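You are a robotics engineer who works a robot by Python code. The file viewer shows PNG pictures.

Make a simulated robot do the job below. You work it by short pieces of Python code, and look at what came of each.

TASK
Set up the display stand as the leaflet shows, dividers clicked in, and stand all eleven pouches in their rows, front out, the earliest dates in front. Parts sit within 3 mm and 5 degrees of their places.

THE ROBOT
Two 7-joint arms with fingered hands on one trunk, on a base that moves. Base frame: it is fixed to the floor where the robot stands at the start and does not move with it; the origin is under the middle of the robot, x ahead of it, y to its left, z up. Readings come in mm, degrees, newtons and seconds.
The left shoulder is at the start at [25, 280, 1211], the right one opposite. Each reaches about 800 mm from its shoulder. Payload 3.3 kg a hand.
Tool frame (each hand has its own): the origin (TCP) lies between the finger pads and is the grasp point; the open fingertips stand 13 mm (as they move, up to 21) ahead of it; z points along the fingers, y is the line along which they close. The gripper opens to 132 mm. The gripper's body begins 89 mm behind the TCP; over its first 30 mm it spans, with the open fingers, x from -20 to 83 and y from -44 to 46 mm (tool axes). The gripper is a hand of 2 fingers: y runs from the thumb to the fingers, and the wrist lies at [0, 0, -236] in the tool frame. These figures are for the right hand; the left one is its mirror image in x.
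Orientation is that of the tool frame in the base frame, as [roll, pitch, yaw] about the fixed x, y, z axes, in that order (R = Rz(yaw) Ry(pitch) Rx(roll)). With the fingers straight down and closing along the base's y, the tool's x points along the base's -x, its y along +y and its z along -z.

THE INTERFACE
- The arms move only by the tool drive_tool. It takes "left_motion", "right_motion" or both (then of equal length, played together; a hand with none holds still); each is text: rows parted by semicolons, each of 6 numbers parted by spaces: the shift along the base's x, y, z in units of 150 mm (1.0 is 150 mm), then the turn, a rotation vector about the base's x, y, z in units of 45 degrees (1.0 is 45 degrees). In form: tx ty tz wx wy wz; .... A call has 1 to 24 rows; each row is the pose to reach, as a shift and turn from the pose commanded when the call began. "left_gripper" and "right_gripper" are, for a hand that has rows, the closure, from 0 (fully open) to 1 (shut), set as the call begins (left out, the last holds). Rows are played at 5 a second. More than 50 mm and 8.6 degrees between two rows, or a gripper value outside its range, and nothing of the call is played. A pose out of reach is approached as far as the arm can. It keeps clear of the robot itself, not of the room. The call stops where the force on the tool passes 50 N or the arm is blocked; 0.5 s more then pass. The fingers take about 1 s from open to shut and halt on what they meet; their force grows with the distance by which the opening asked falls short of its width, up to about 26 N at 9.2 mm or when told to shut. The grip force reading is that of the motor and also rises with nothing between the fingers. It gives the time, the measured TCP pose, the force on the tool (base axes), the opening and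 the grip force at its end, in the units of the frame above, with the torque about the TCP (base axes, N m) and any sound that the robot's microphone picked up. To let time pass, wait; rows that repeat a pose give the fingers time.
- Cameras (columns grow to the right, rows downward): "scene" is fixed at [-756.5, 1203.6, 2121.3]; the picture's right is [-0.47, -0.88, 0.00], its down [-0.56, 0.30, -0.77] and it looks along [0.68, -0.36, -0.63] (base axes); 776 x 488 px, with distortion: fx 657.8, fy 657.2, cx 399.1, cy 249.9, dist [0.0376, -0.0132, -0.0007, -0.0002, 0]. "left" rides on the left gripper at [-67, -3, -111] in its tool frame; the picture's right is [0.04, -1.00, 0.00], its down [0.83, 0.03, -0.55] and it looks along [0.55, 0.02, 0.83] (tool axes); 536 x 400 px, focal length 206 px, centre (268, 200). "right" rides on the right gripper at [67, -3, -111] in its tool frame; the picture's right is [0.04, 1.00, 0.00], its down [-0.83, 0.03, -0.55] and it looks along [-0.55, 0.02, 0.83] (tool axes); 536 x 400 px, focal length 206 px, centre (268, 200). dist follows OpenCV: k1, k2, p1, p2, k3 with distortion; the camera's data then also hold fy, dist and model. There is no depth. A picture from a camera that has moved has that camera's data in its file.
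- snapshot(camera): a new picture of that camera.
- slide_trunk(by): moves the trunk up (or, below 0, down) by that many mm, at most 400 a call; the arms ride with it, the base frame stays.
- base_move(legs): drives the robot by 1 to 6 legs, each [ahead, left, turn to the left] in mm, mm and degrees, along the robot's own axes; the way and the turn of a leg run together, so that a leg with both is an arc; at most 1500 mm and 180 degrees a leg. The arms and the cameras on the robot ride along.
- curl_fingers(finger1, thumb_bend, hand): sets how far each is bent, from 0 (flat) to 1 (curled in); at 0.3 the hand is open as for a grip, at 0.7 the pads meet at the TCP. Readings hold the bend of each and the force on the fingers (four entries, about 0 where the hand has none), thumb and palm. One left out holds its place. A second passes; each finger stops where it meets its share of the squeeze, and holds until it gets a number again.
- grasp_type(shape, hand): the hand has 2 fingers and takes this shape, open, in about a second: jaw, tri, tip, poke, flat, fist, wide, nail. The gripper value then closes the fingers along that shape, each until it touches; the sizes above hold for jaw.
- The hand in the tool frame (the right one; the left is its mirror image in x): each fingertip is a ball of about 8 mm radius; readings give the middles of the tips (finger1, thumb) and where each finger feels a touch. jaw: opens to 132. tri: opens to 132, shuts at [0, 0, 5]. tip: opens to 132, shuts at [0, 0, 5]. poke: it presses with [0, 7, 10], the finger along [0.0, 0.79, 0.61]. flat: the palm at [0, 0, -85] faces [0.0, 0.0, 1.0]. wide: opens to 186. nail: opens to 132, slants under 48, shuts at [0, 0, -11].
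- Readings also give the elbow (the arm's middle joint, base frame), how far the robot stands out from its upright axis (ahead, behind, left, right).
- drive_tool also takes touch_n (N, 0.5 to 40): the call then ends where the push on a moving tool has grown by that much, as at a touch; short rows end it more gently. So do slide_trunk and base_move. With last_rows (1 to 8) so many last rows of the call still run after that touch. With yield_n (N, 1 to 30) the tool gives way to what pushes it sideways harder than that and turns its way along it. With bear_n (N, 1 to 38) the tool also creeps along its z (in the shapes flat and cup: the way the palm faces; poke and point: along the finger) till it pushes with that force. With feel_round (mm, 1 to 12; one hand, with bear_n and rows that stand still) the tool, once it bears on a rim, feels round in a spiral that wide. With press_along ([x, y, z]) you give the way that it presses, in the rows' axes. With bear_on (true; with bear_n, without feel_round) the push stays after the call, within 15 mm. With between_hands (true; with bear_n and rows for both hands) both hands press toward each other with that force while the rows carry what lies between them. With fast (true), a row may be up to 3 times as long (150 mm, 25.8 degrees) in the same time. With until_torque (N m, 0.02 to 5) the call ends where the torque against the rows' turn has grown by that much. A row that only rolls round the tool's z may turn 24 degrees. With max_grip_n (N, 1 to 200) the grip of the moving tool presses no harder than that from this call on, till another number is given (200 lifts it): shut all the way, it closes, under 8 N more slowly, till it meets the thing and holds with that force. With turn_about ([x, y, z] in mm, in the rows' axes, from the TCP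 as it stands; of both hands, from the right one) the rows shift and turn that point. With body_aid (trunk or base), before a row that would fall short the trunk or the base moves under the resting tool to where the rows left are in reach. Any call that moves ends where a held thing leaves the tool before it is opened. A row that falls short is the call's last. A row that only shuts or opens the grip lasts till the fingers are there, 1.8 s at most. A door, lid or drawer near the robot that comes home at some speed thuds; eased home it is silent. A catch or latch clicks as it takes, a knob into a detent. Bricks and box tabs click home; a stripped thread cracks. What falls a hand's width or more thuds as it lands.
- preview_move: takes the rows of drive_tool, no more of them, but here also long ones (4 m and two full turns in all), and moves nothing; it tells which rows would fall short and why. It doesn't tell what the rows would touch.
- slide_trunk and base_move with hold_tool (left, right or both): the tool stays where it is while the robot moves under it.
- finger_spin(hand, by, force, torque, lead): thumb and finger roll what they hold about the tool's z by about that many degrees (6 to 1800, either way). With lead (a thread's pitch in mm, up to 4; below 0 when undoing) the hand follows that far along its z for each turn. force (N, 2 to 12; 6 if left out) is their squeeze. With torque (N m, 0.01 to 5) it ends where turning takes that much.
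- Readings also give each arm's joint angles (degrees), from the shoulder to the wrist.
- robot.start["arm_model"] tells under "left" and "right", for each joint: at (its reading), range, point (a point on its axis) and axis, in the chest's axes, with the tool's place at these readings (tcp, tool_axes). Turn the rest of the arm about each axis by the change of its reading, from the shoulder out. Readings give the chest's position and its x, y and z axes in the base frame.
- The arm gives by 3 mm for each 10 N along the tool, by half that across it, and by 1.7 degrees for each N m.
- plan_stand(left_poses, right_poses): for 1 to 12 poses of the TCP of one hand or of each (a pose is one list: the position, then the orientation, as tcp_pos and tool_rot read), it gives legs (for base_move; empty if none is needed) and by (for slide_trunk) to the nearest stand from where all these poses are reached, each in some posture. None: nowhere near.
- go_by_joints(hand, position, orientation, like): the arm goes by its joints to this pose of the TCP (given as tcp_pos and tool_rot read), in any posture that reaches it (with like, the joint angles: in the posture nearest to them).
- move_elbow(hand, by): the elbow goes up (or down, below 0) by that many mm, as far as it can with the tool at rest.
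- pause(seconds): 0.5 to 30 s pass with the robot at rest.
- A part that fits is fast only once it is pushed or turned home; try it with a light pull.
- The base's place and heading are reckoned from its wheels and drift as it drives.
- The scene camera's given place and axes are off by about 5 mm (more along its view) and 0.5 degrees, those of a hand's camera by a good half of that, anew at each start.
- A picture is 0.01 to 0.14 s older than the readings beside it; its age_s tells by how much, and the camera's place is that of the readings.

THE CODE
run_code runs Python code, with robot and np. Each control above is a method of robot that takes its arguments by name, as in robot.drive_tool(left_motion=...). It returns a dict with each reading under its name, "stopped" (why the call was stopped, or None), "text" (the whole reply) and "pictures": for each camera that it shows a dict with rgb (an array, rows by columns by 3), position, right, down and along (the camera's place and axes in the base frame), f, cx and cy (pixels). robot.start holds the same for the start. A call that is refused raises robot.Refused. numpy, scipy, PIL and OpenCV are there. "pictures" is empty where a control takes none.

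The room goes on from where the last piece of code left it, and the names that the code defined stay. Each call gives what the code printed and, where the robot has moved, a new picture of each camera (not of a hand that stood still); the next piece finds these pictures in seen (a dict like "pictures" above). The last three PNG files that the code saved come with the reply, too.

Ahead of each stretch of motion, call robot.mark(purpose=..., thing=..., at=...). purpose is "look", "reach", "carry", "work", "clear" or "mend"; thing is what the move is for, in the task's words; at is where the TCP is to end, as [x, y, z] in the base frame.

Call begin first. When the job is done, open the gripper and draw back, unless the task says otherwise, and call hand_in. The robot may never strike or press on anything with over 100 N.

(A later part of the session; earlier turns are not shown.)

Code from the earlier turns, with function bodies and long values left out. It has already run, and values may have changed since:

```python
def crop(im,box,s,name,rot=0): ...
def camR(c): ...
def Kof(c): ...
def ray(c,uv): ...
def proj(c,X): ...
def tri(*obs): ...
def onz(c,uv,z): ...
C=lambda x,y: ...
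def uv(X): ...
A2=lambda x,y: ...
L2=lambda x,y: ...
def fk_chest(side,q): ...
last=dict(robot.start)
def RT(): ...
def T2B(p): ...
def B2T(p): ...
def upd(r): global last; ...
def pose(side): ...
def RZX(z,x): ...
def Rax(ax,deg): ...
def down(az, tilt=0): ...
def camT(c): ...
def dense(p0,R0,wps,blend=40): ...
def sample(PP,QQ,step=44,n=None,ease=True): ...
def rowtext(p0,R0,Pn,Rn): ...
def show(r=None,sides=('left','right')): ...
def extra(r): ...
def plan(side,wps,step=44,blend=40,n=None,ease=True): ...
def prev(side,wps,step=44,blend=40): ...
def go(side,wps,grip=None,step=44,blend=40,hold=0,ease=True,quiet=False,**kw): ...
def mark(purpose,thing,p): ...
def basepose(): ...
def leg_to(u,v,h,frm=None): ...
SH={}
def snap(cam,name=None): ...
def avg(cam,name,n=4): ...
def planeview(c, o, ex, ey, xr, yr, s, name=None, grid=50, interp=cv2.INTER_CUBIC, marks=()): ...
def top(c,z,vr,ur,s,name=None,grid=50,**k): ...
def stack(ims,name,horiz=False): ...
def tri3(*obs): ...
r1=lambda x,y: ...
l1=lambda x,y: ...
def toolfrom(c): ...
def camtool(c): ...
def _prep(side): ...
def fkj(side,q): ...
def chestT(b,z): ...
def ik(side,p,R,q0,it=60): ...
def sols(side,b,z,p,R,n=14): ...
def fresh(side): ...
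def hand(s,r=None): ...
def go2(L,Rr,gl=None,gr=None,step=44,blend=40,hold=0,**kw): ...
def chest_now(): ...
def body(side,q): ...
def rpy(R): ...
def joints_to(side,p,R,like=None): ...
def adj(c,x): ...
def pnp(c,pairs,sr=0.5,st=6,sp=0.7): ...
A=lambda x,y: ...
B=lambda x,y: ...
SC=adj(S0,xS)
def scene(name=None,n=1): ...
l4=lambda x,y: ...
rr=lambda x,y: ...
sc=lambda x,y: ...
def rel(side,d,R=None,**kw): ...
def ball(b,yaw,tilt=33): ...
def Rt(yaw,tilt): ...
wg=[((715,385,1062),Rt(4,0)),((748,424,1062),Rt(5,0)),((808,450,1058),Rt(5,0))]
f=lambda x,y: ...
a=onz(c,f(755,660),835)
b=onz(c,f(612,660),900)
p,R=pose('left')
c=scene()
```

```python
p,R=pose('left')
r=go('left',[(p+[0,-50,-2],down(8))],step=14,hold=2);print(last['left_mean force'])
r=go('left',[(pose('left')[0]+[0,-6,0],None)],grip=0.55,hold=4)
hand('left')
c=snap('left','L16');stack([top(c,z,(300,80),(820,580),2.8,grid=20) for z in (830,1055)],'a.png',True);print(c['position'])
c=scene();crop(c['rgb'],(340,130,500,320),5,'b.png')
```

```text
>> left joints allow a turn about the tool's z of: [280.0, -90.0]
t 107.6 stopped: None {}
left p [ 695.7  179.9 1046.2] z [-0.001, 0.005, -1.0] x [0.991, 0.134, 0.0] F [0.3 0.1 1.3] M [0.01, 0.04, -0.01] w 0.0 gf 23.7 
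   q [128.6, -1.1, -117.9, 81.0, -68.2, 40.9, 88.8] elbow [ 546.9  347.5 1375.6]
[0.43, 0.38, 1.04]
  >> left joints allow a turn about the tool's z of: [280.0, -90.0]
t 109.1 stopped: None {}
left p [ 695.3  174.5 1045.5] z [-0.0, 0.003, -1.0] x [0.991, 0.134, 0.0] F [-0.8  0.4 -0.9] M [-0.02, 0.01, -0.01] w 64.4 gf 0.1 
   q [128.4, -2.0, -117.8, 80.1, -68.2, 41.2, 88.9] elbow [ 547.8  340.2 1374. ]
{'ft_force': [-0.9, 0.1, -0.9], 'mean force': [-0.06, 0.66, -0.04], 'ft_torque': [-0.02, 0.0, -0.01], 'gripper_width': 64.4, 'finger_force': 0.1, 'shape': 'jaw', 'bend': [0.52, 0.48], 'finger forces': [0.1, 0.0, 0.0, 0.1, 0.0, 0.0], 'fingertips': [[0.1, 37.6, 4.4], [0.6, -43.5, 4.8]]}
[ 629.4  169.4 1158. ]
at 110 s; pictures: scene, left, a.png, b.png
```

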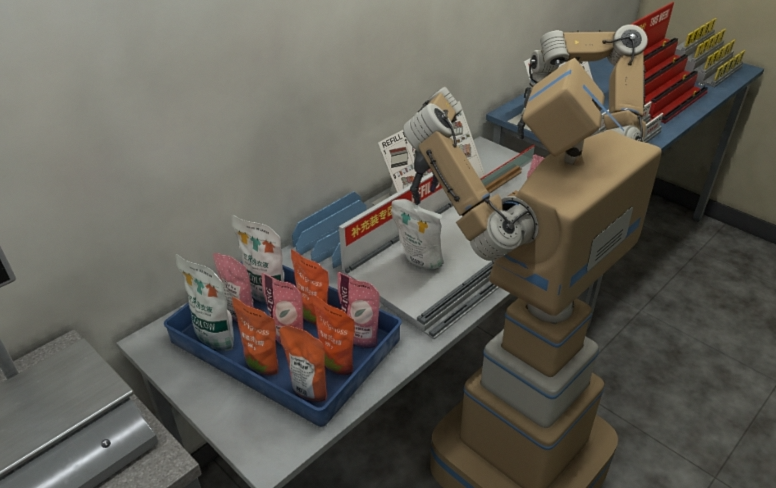

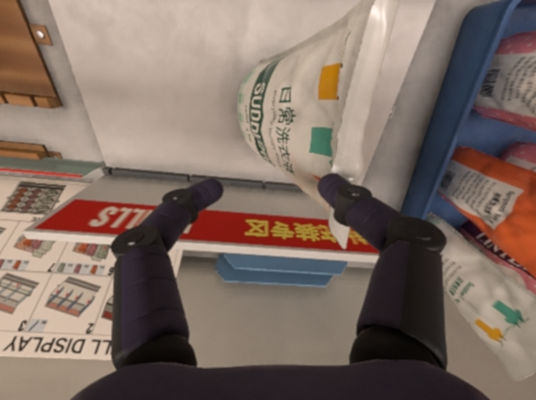

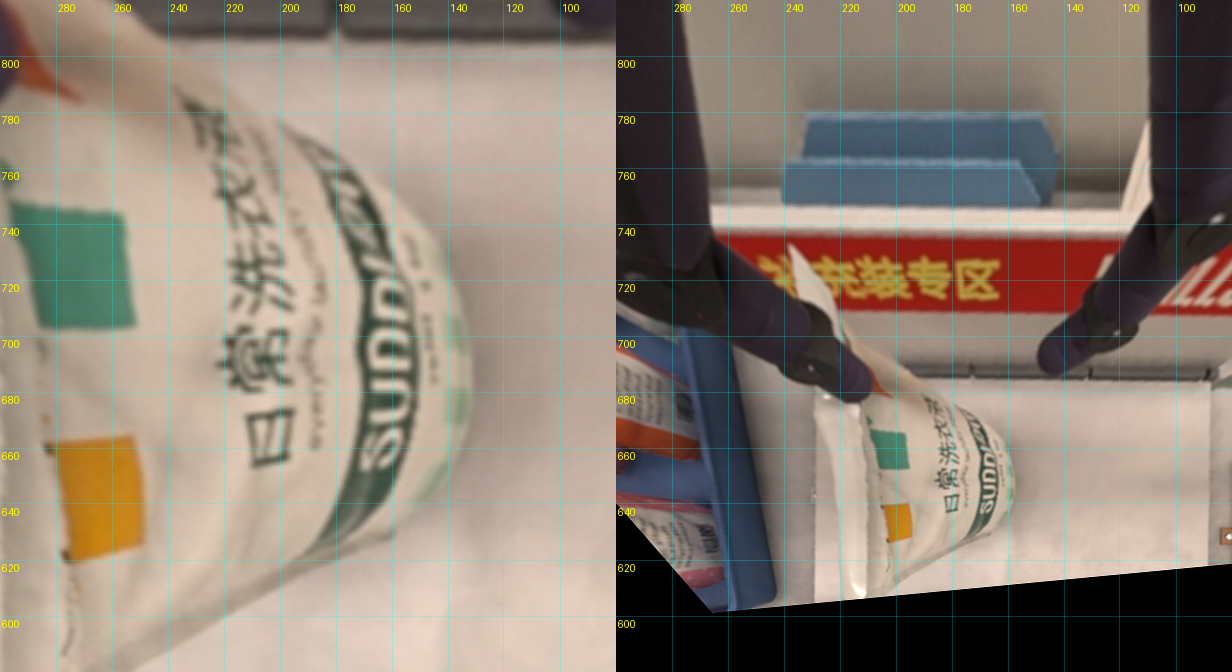

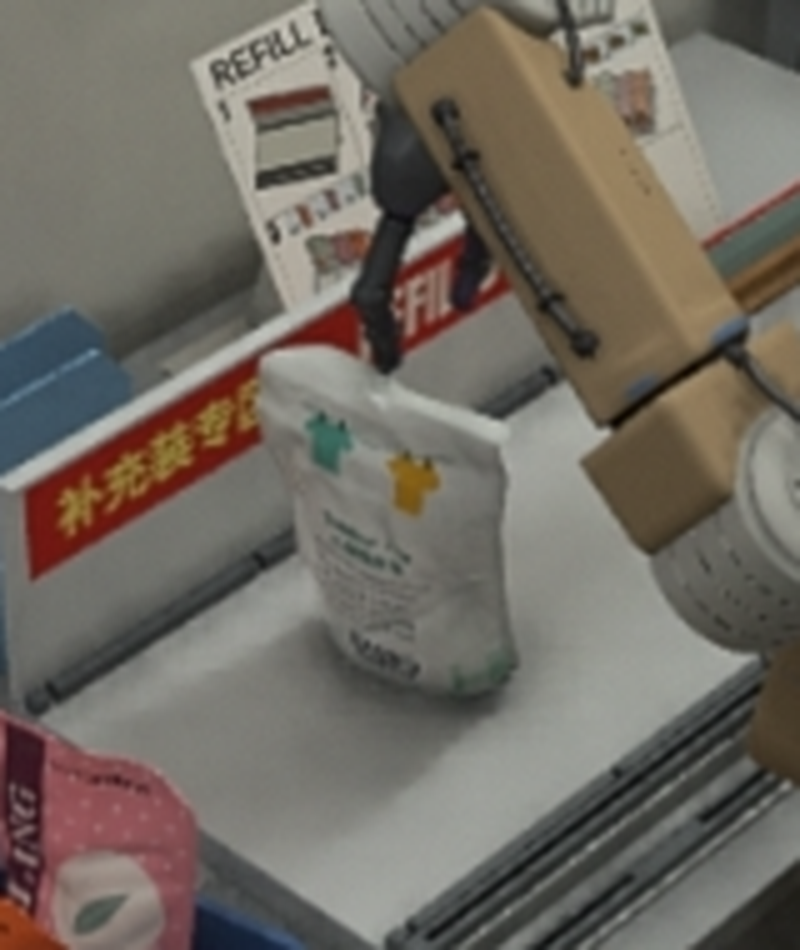

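```python
mark('mend','white pouch',(689,203,990))
p,R=pose('left')
r=go('left',[(p+[-3,20,-14],None),((689,203,990),down(10))],grip=0.25,step=22,blend=8)
hand('left')
c=snap('left','L17');crop(c['rgb'],(0,0,536,400),2.2,'a.png',180)
c=scene();crop(c['rgb'],(340,130,500,320),5,'b.png')
```

```text
>> left joints allow a turn about the tool's z of: [280.0, -80.0]
t 111.0 stopped: None {}
left p [689.2 203.  990.4] z [-0.002, 0.001, -1.0] x [0.985, 0.174, -0.002] F [-1.3  0.2  0. ] M [0.03, 0.0, 0.01] w 99.7 gf 0.1 
   q [121.6, 4.9, -117.2, 89.8, -65.9, 30.2, 94.5] elbow [ 566.2  372.4 1346.7]
{'ft_force': [-1.3, -0.2, 0.0], 'ft_torque': [0.03, 0.01, 0.01], 'gripper_width': 99.7, 'finger_force': 0.1, 'shape': 'jaw', 'bend': [0.4, 0.39], 'finger forces': [0.0, 0.0, 0.1, 0.1, 0.0, 0.1], 'fingertips': [[-0.4, 56.4, 5.3], [0.2, -58.3, 4.4]]}
at 111 s; pictures: scene, left, a.png, b.png
```

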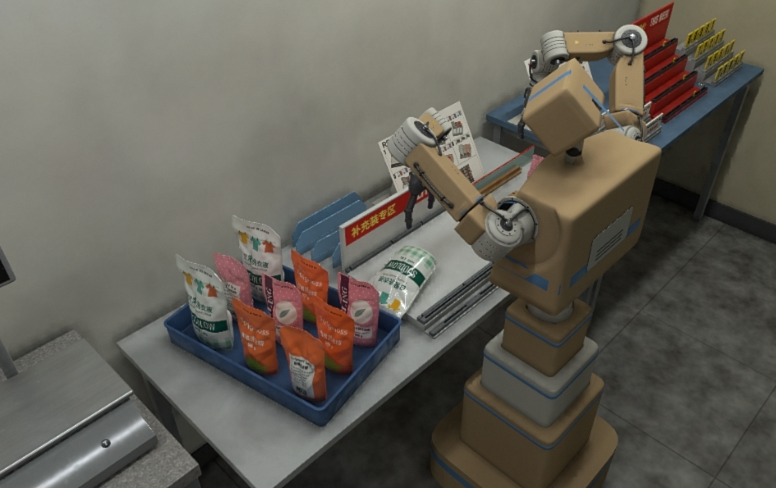

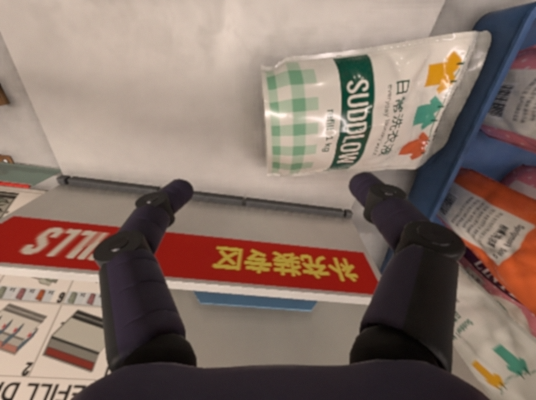

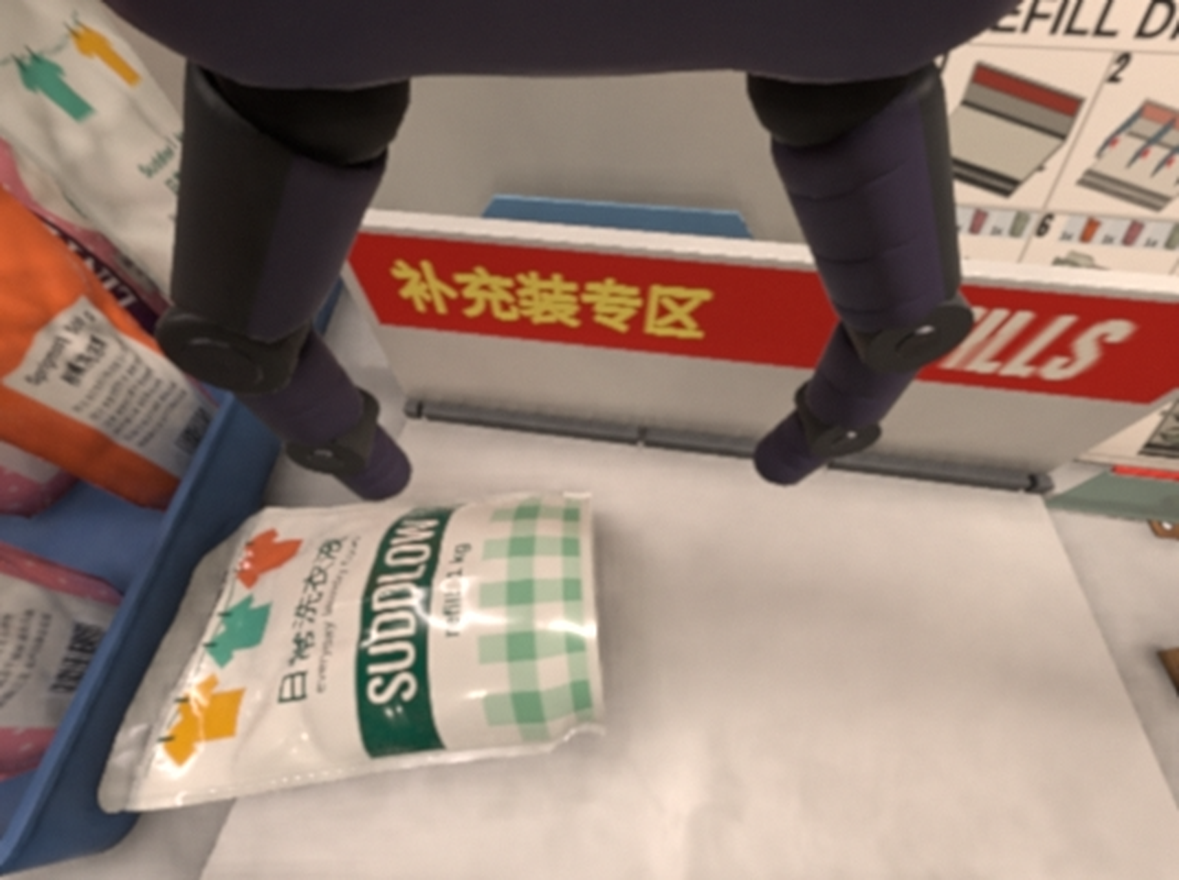

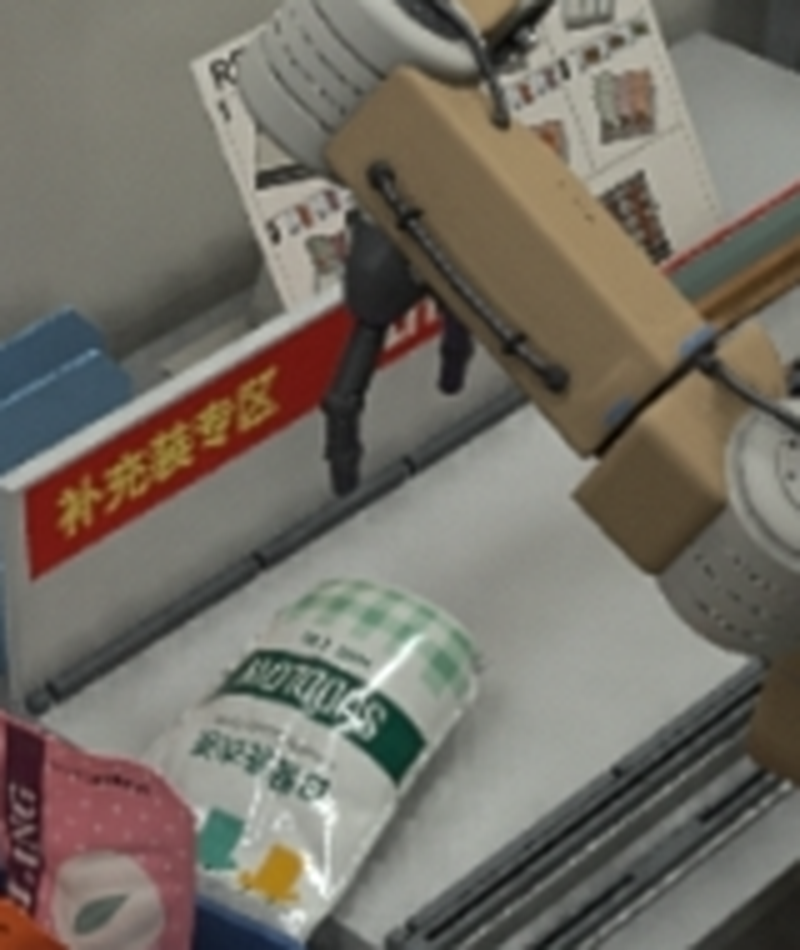

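```python
c=snap('left','L17');print(c['position'])
S5=scene('S5')
stack([top(c,810,(500,160),(800,540),3.4,grid=20)],'a.png',True)
top(S5,810,(500,160),(800,540),3.4,'b.png',grid=20)
top(snap('right'),810,(500,160),(800,540),3.4,'c.png',grid=20)
```

```text
[ 623.9  195.1 1102.7]
at 111 s; pictures: a.png, b.png, c.png
```

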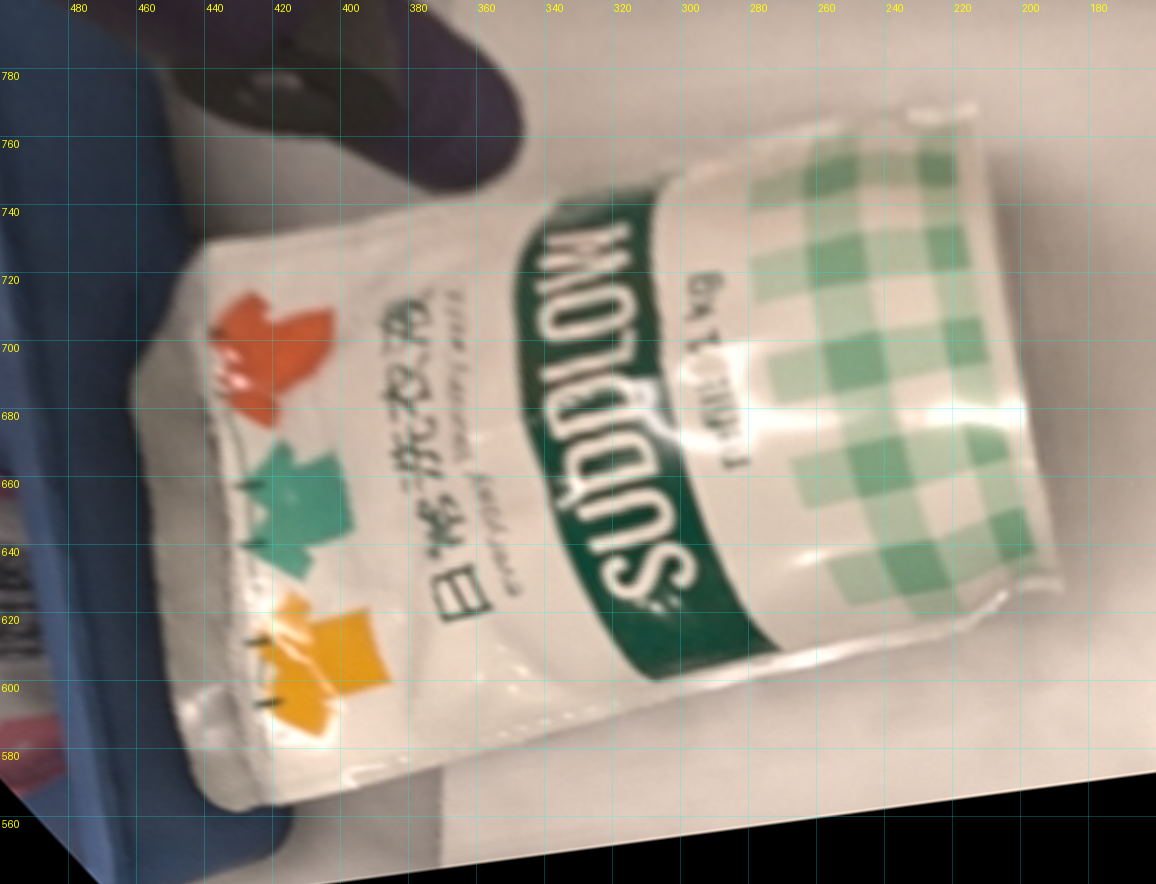

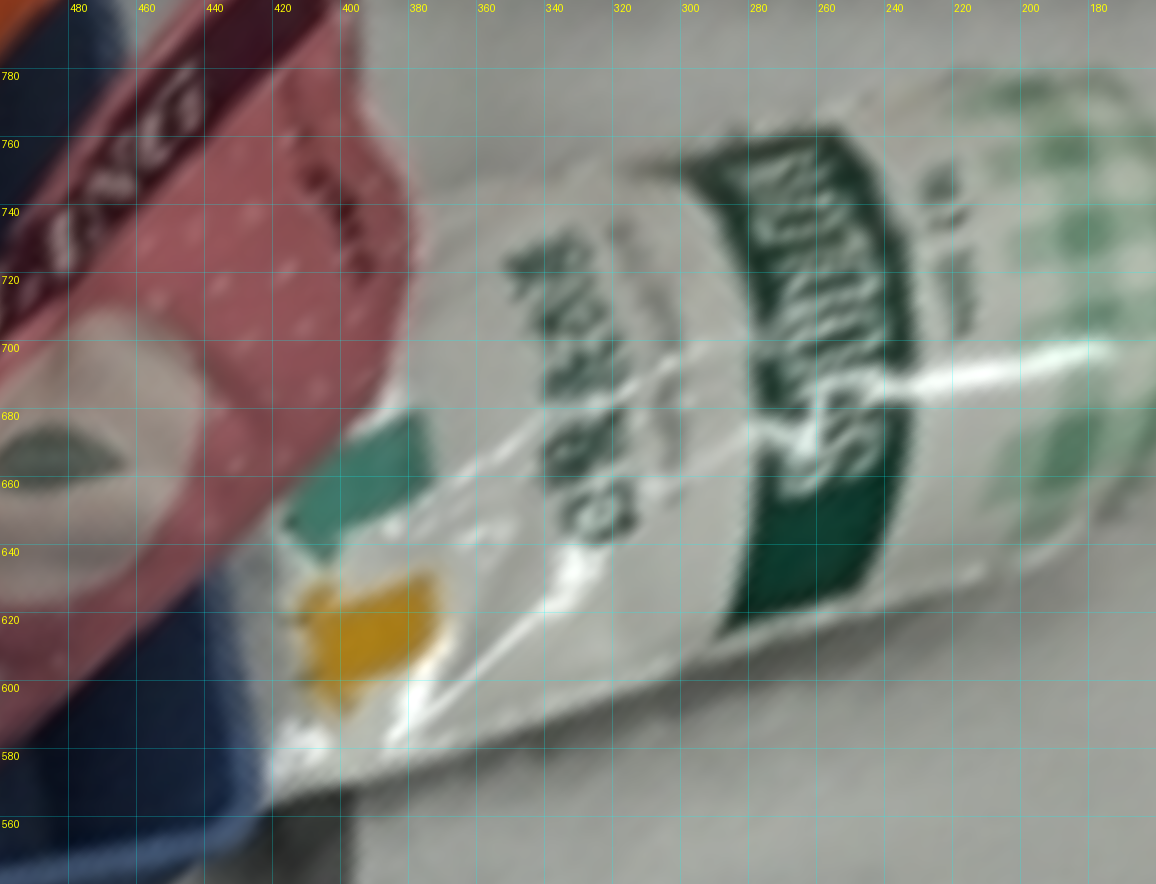

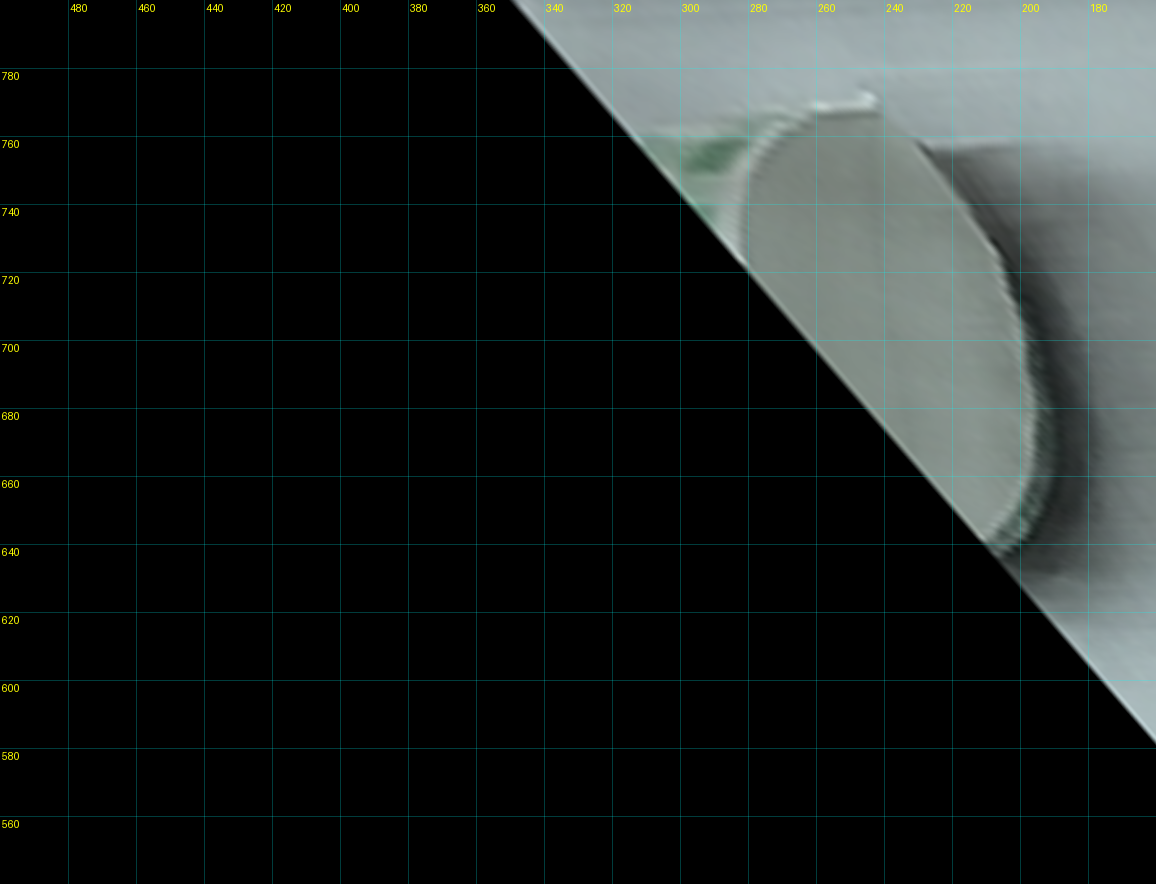

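```python
mark('mend','white pouch',(650,415,880))
r=go('left',[((670,330,960),down(11)),((650,412,890),down(11))],grip=0.7,step=40)
c=avg('left','L18',2);crop(c['rgb'],(0,0,536,400),2.4,'a.png',180);print(c['position'])
top(c,810,(500,320),(760,540),4.5,'b.png',grid=10)
```

```text
>> left joints allow a turn about the tool's z of: [250.0, -100.0]
t 114.1 stopped: None {}
left p [650.7 413.3 890.7] z [0.002, -0.003, -1.0] x [0.981, 0.193, 0.002] F [ 0.3  0.2 -0.3] M [-0.01, -0.02, 0.03] w 40.6 gf 0.1 
   q [112.5, 43.0, -125.7, 111.1, -65.0, 6.9, 76.3] elbow [ 528.2  557.9 1277.3]
[ 585.3  401.9 1000.8]
at 114 s; pictures: scene, left, a.png, b.png
```

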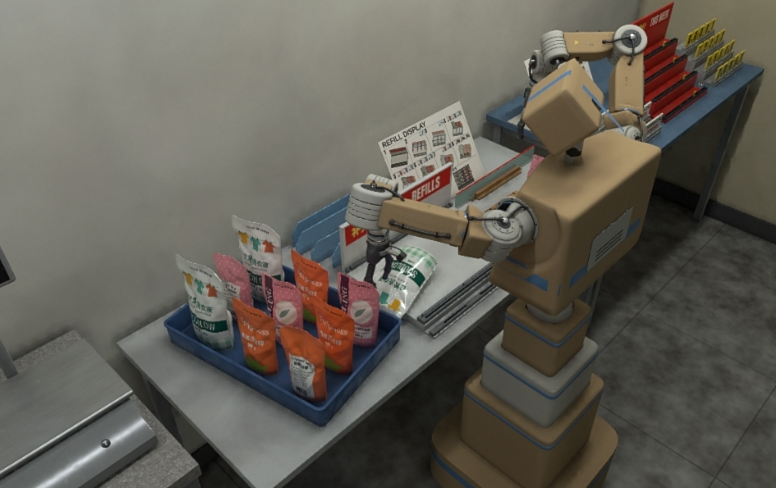

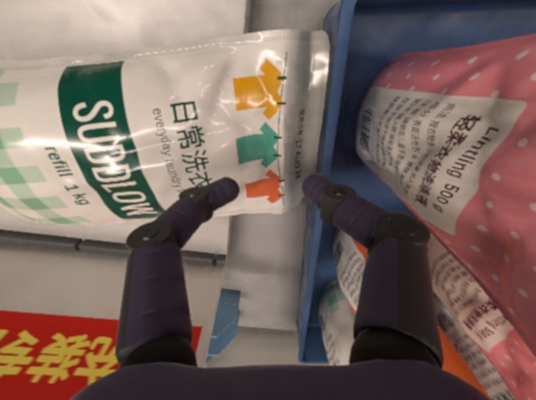

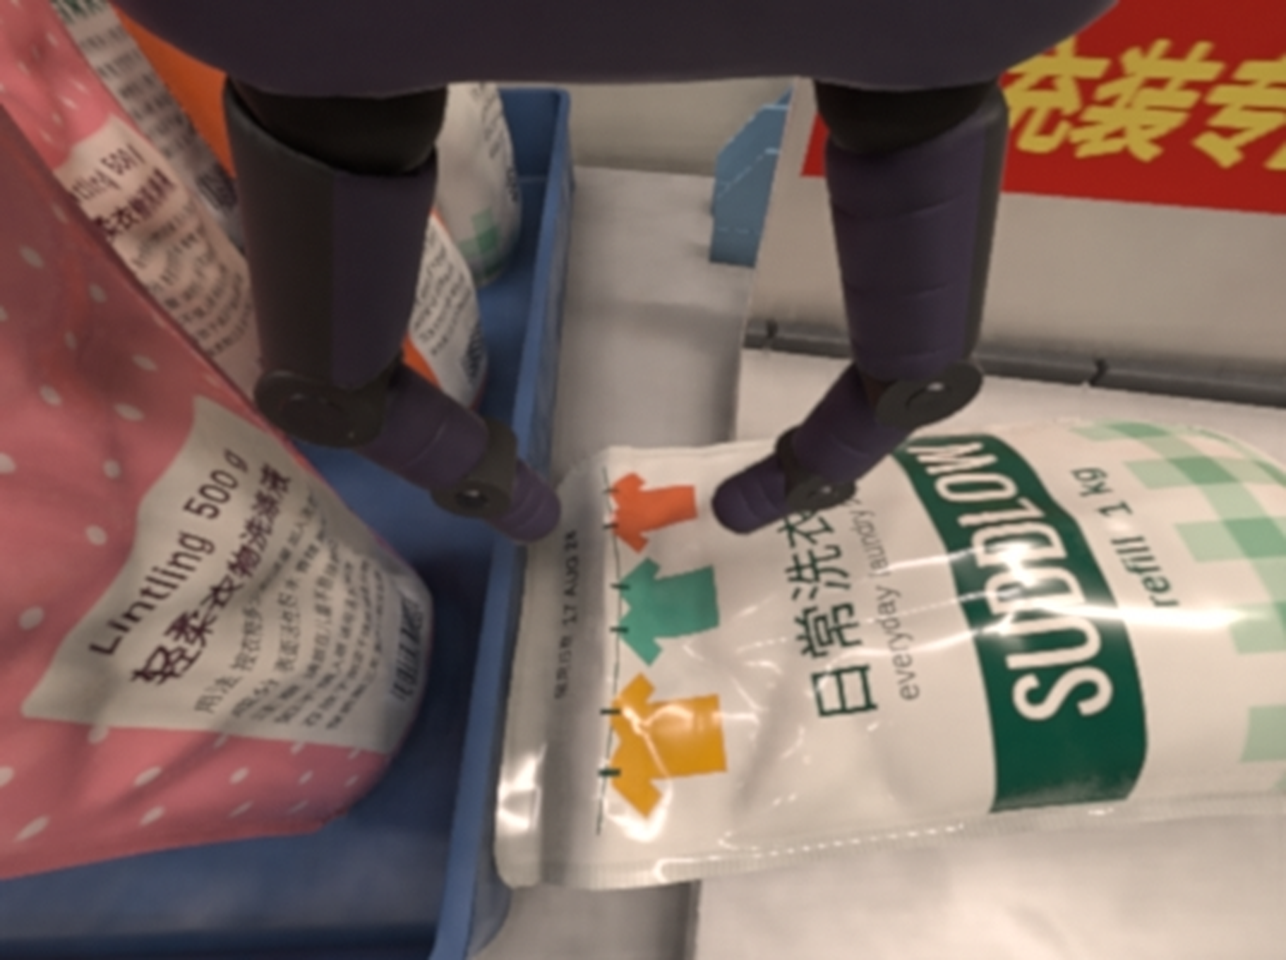

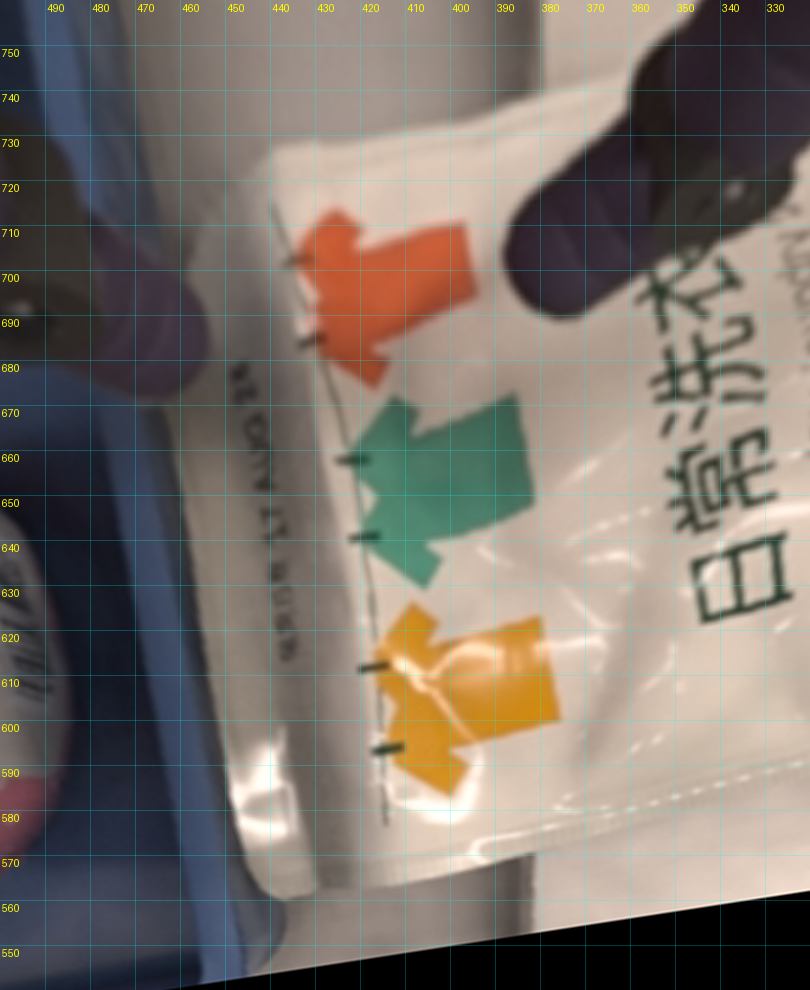

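```python
mark('mend','white pouch',(668,318,823))
r=go('left',[((651,394,826),down(11))],grip=1.0,step=16)
r=go('left',[((652,390,822),None),((668,314,822),None)],step=14,blend=3,hold=1)
hand('left')
Rs=Rt(10,36)
r=go('left',[((668,325,845),None),((660,375,862),Rt(10,25))],grip=0.62,step=35,blend=10)
c=avg('left','L19',2);crop(c['rgb'],(0,0,536,400),2.4,'a.png',180);print(c['position'])
top(c,803,(480,280),(780,560),4.5,'b.png',grid=10)
```

```text
>> left joints allow a turn about the tool's z of: [250.0, -100.0]
t 115.8 stopped: None {}
left p [650.5 392.5 826.5] z [0.003, -0.005, -1.0] x [0.981, 0.193, 0.002] F [ 1.  -0.2  4.1] M [-0.1, -0.01, 0.01] w 1.6 gf 0.0 
   q [101.5, 38.5, -126.0, 106.2, -59.2, -0.3, 76.6] elbow [ 549.5  534.2 1237.4]
  >> left joints allow a turn about the tool's z of: [260.0, -90.0]
t 117.8 stopped: None {}
left p [668.7 318.1 822.7] z [0.003, 0.004, -1.0] x [0.981, 0.194, 0.003] F [-1.7  7.4  7.9] M [0.01, -0.03, -0.02] w 0.2 gf 23.5 
   q [97.6, 24.8, -120.8, 99.0, -61.5, 1.2, 84.6] elbow [ 585.6  474.3 1225.8]
{'ft_force': [-3.9, 6.5, 7.9], 'ft_torque': [0.02, -0.02, -0.02], 'gripper_width': 0.2, 'finger_force': 23.5, 'shape': 'jaw', 'bend': [0.73, 0.7], 'finger forces': [0.0, 0.0, 0.1, 0.1, 0.1, 0.0], 'fingertips': [[-0.2, 1.8, 4.5], [0.2, -6.3, 6.8]]}
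  >> left joints allow a turn about the tool's z of: [230.0, -110.0]
t 119.7 stopped: None {}
left p [657.  371.8 859.5] z [0.071, -0.42, -0.905] x [0.985, 0.17, -0.002] F [-0.2 -0.8 -0.9] M [0.03, 0.01, 0.03] w 49.1 gf 0.2 
   q [98.5, 58.9, -118.2, 108.0, -46.4, 10.2, 59.0] elbow [ 483.4  611.  1217.7]
[584.7 408.3 960. ]
at 120 s; pictures: scene, left, a.png, b.png
```

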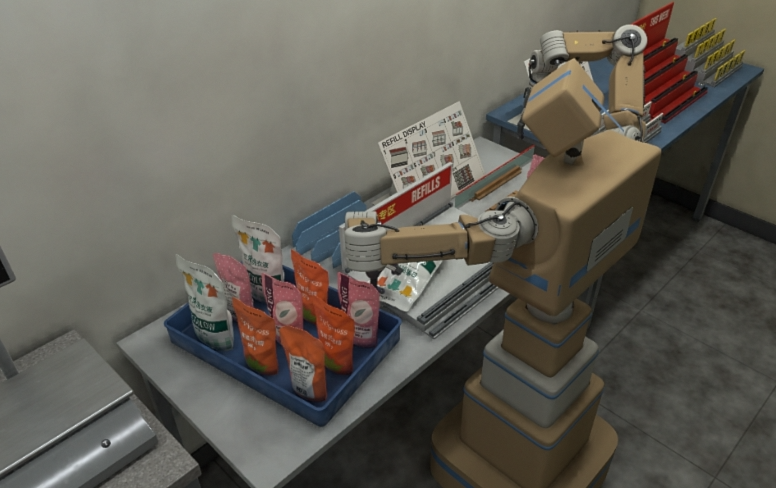

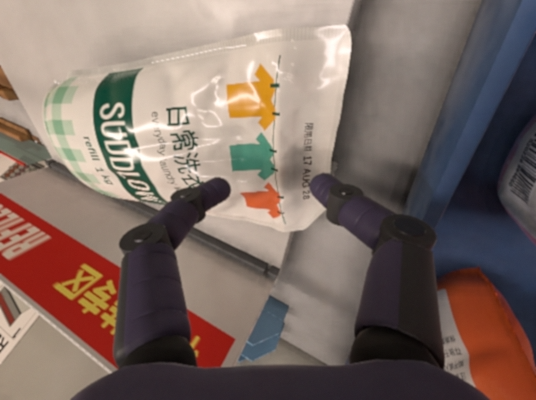

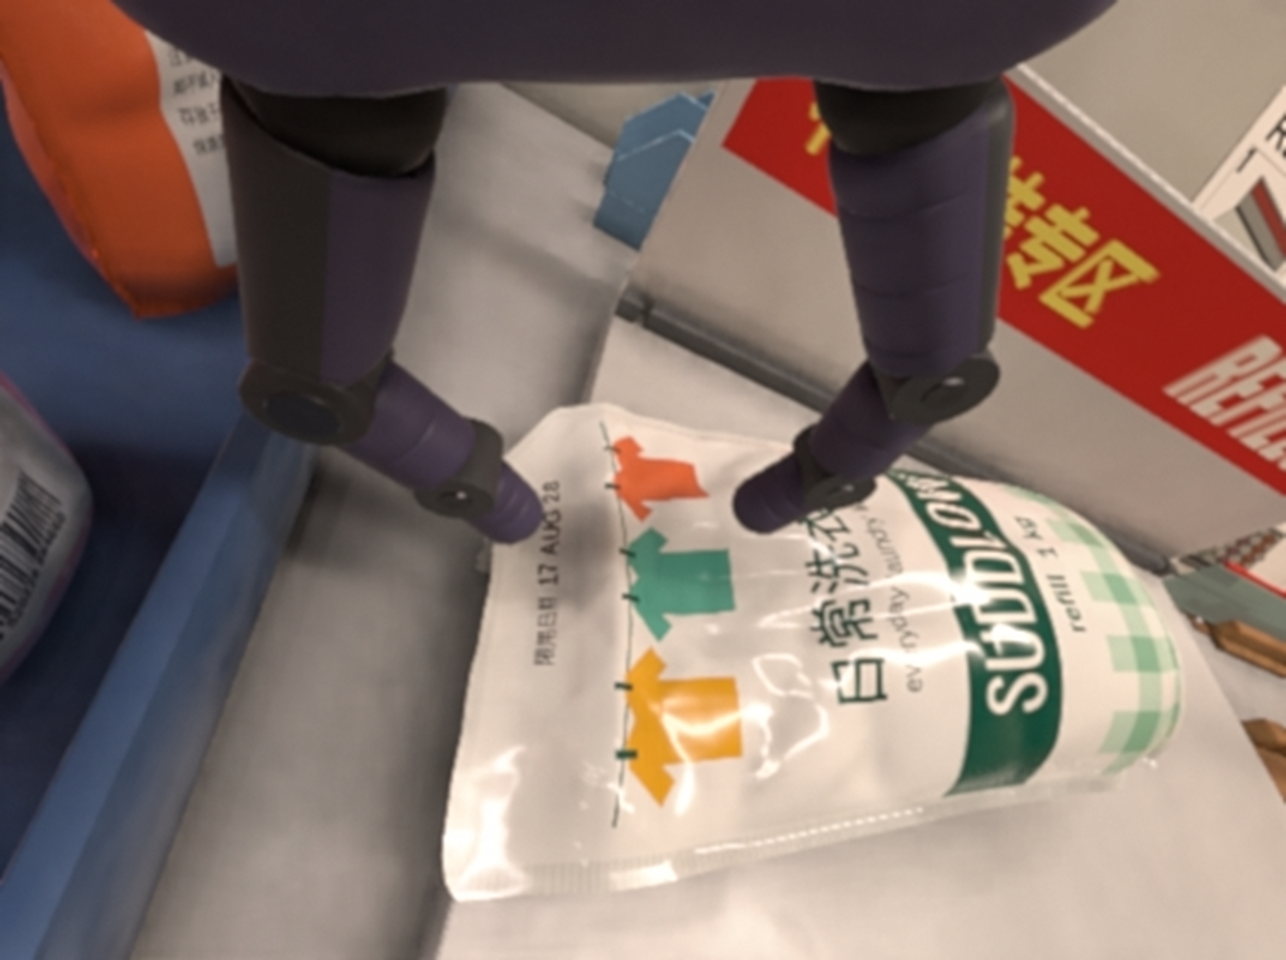

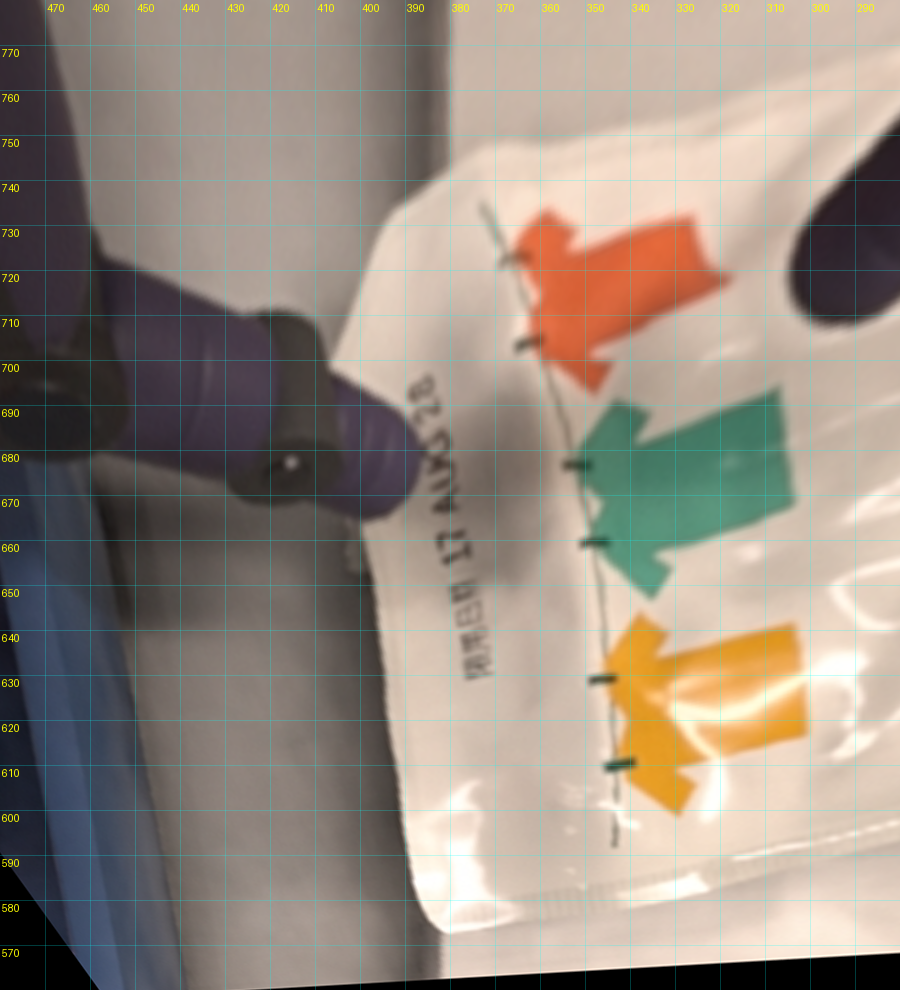

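```python
TB=np.array([0,-33.5,5.])
mark('reach','white pouch lying on the stand',(664,353,826))
w=[ball((653,408,822),15,26),ball((653,407.5,792),15,26),ball((656,393,792),15,30),ball((658,386,802),15,35),ball((660,378,803),15,38)]
r=go('left',w,step=12,blend=3,touch_n=7)
hand('left')
c=snap('left','L20');crop(c['rgb'],(0,0,536,400),2.4,'a.png',180)
```

```text
>> left joints allow a turn about the tool's z of: [230.0, -120.0]
t 123.7 stopped: None {}
left p [665.7 356.1 828.7] z [0.114, -0.605, -0.788] x [0.982, 0.187, -0.002] F [ 0.1  3.  -0.4] M [0.07, 0.02, 0.03] w 51.1 gf 0.0 
   q [88.0, 61.2, -119.2, 100.6, -29.3, 17.5, 51.6] elbow [ 469.6  617.7 1183.3]
{'ft_force': [-0.8, 2.9, -0.4], 'ft_torque': [0.06, 0.04, 0.03], 'gripper_width': 51.1, 'finger_force': 0.0, 'shape': 'jaw', 'bend': [0.55, 0.54], 'finger forces': [0.1, 0.0, 0.0, 0.0, 0.0, 0.0], 'fingertips': [[0.4, 33.1, 4.4], [-0.4, -33.3, 4.1]]}
at 124 s; pictures: scene, left, a.png
```

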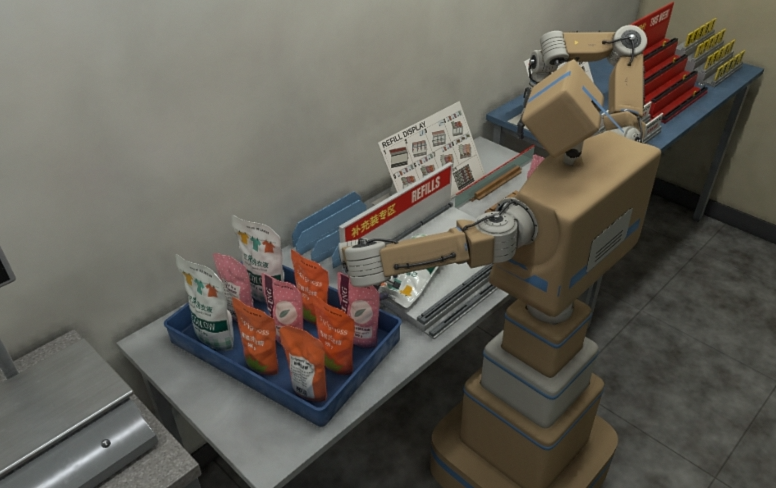

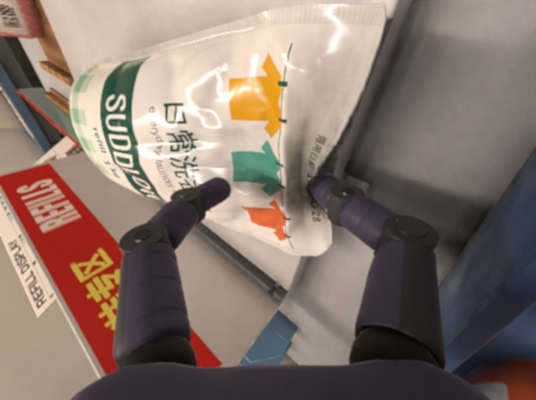

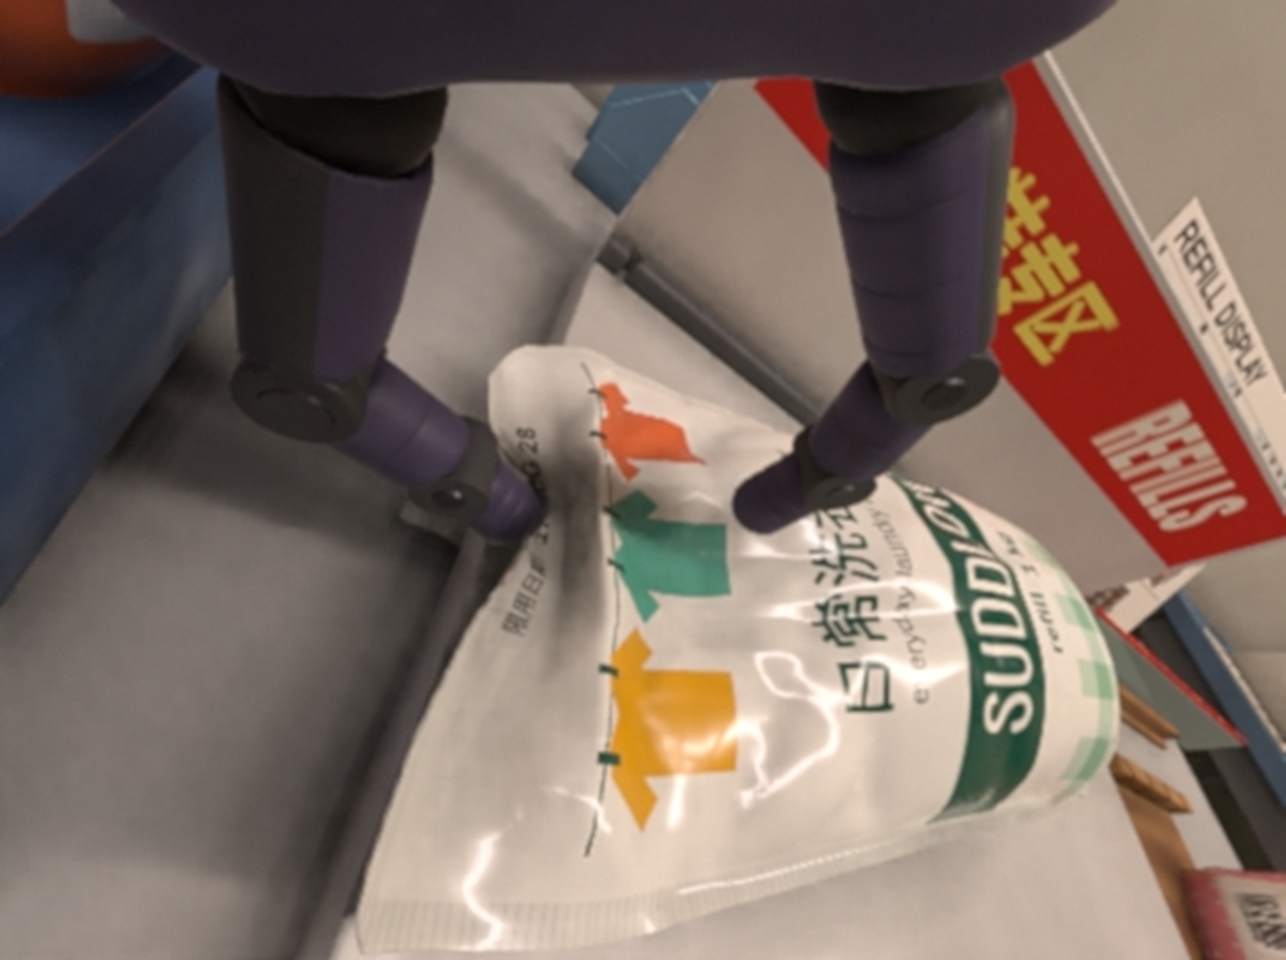

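```python
mark('mend','white pouch',(676,395,840))
r=go('left',[ball((656,400,815),20,33),ball((654,409,818),70,33)],step=36,blend=10)
c=avg('left','L21',2);crop(c['rgb'],(0,0,536,400),2.2,'a.png',180);print(c['position'],L19['position'] if 'L19' in globals() else SH['L19']['position'])
stack([top(x,798,(440,320),(740,560),5,grid=10) for x in (c,SH['L19'])],'b.png',True)
```

```text
>> left joints allow a turn about the tool's z of: [280.0, -70.0]
t 126.7 stopped: None {}
left p [678.4 399.3 841.3] z [0.501, -0.217, -0.838] x [0.405, 0.914, 0.005] F [-0.4  0.3 -0.4] M [-0.04, -0.02, 0.02] w 48.1 gf 0.1 
   q [85.1, 67.9, -115.0, 124.3, -31.2, -31.7, 104.2] elbow [ 442.4  635.9 1188.8]
[594.6 361.2 932. ] [584.7 408.3 960. ]
at 127 s; pictures: scene, left, a.png, b.png
```

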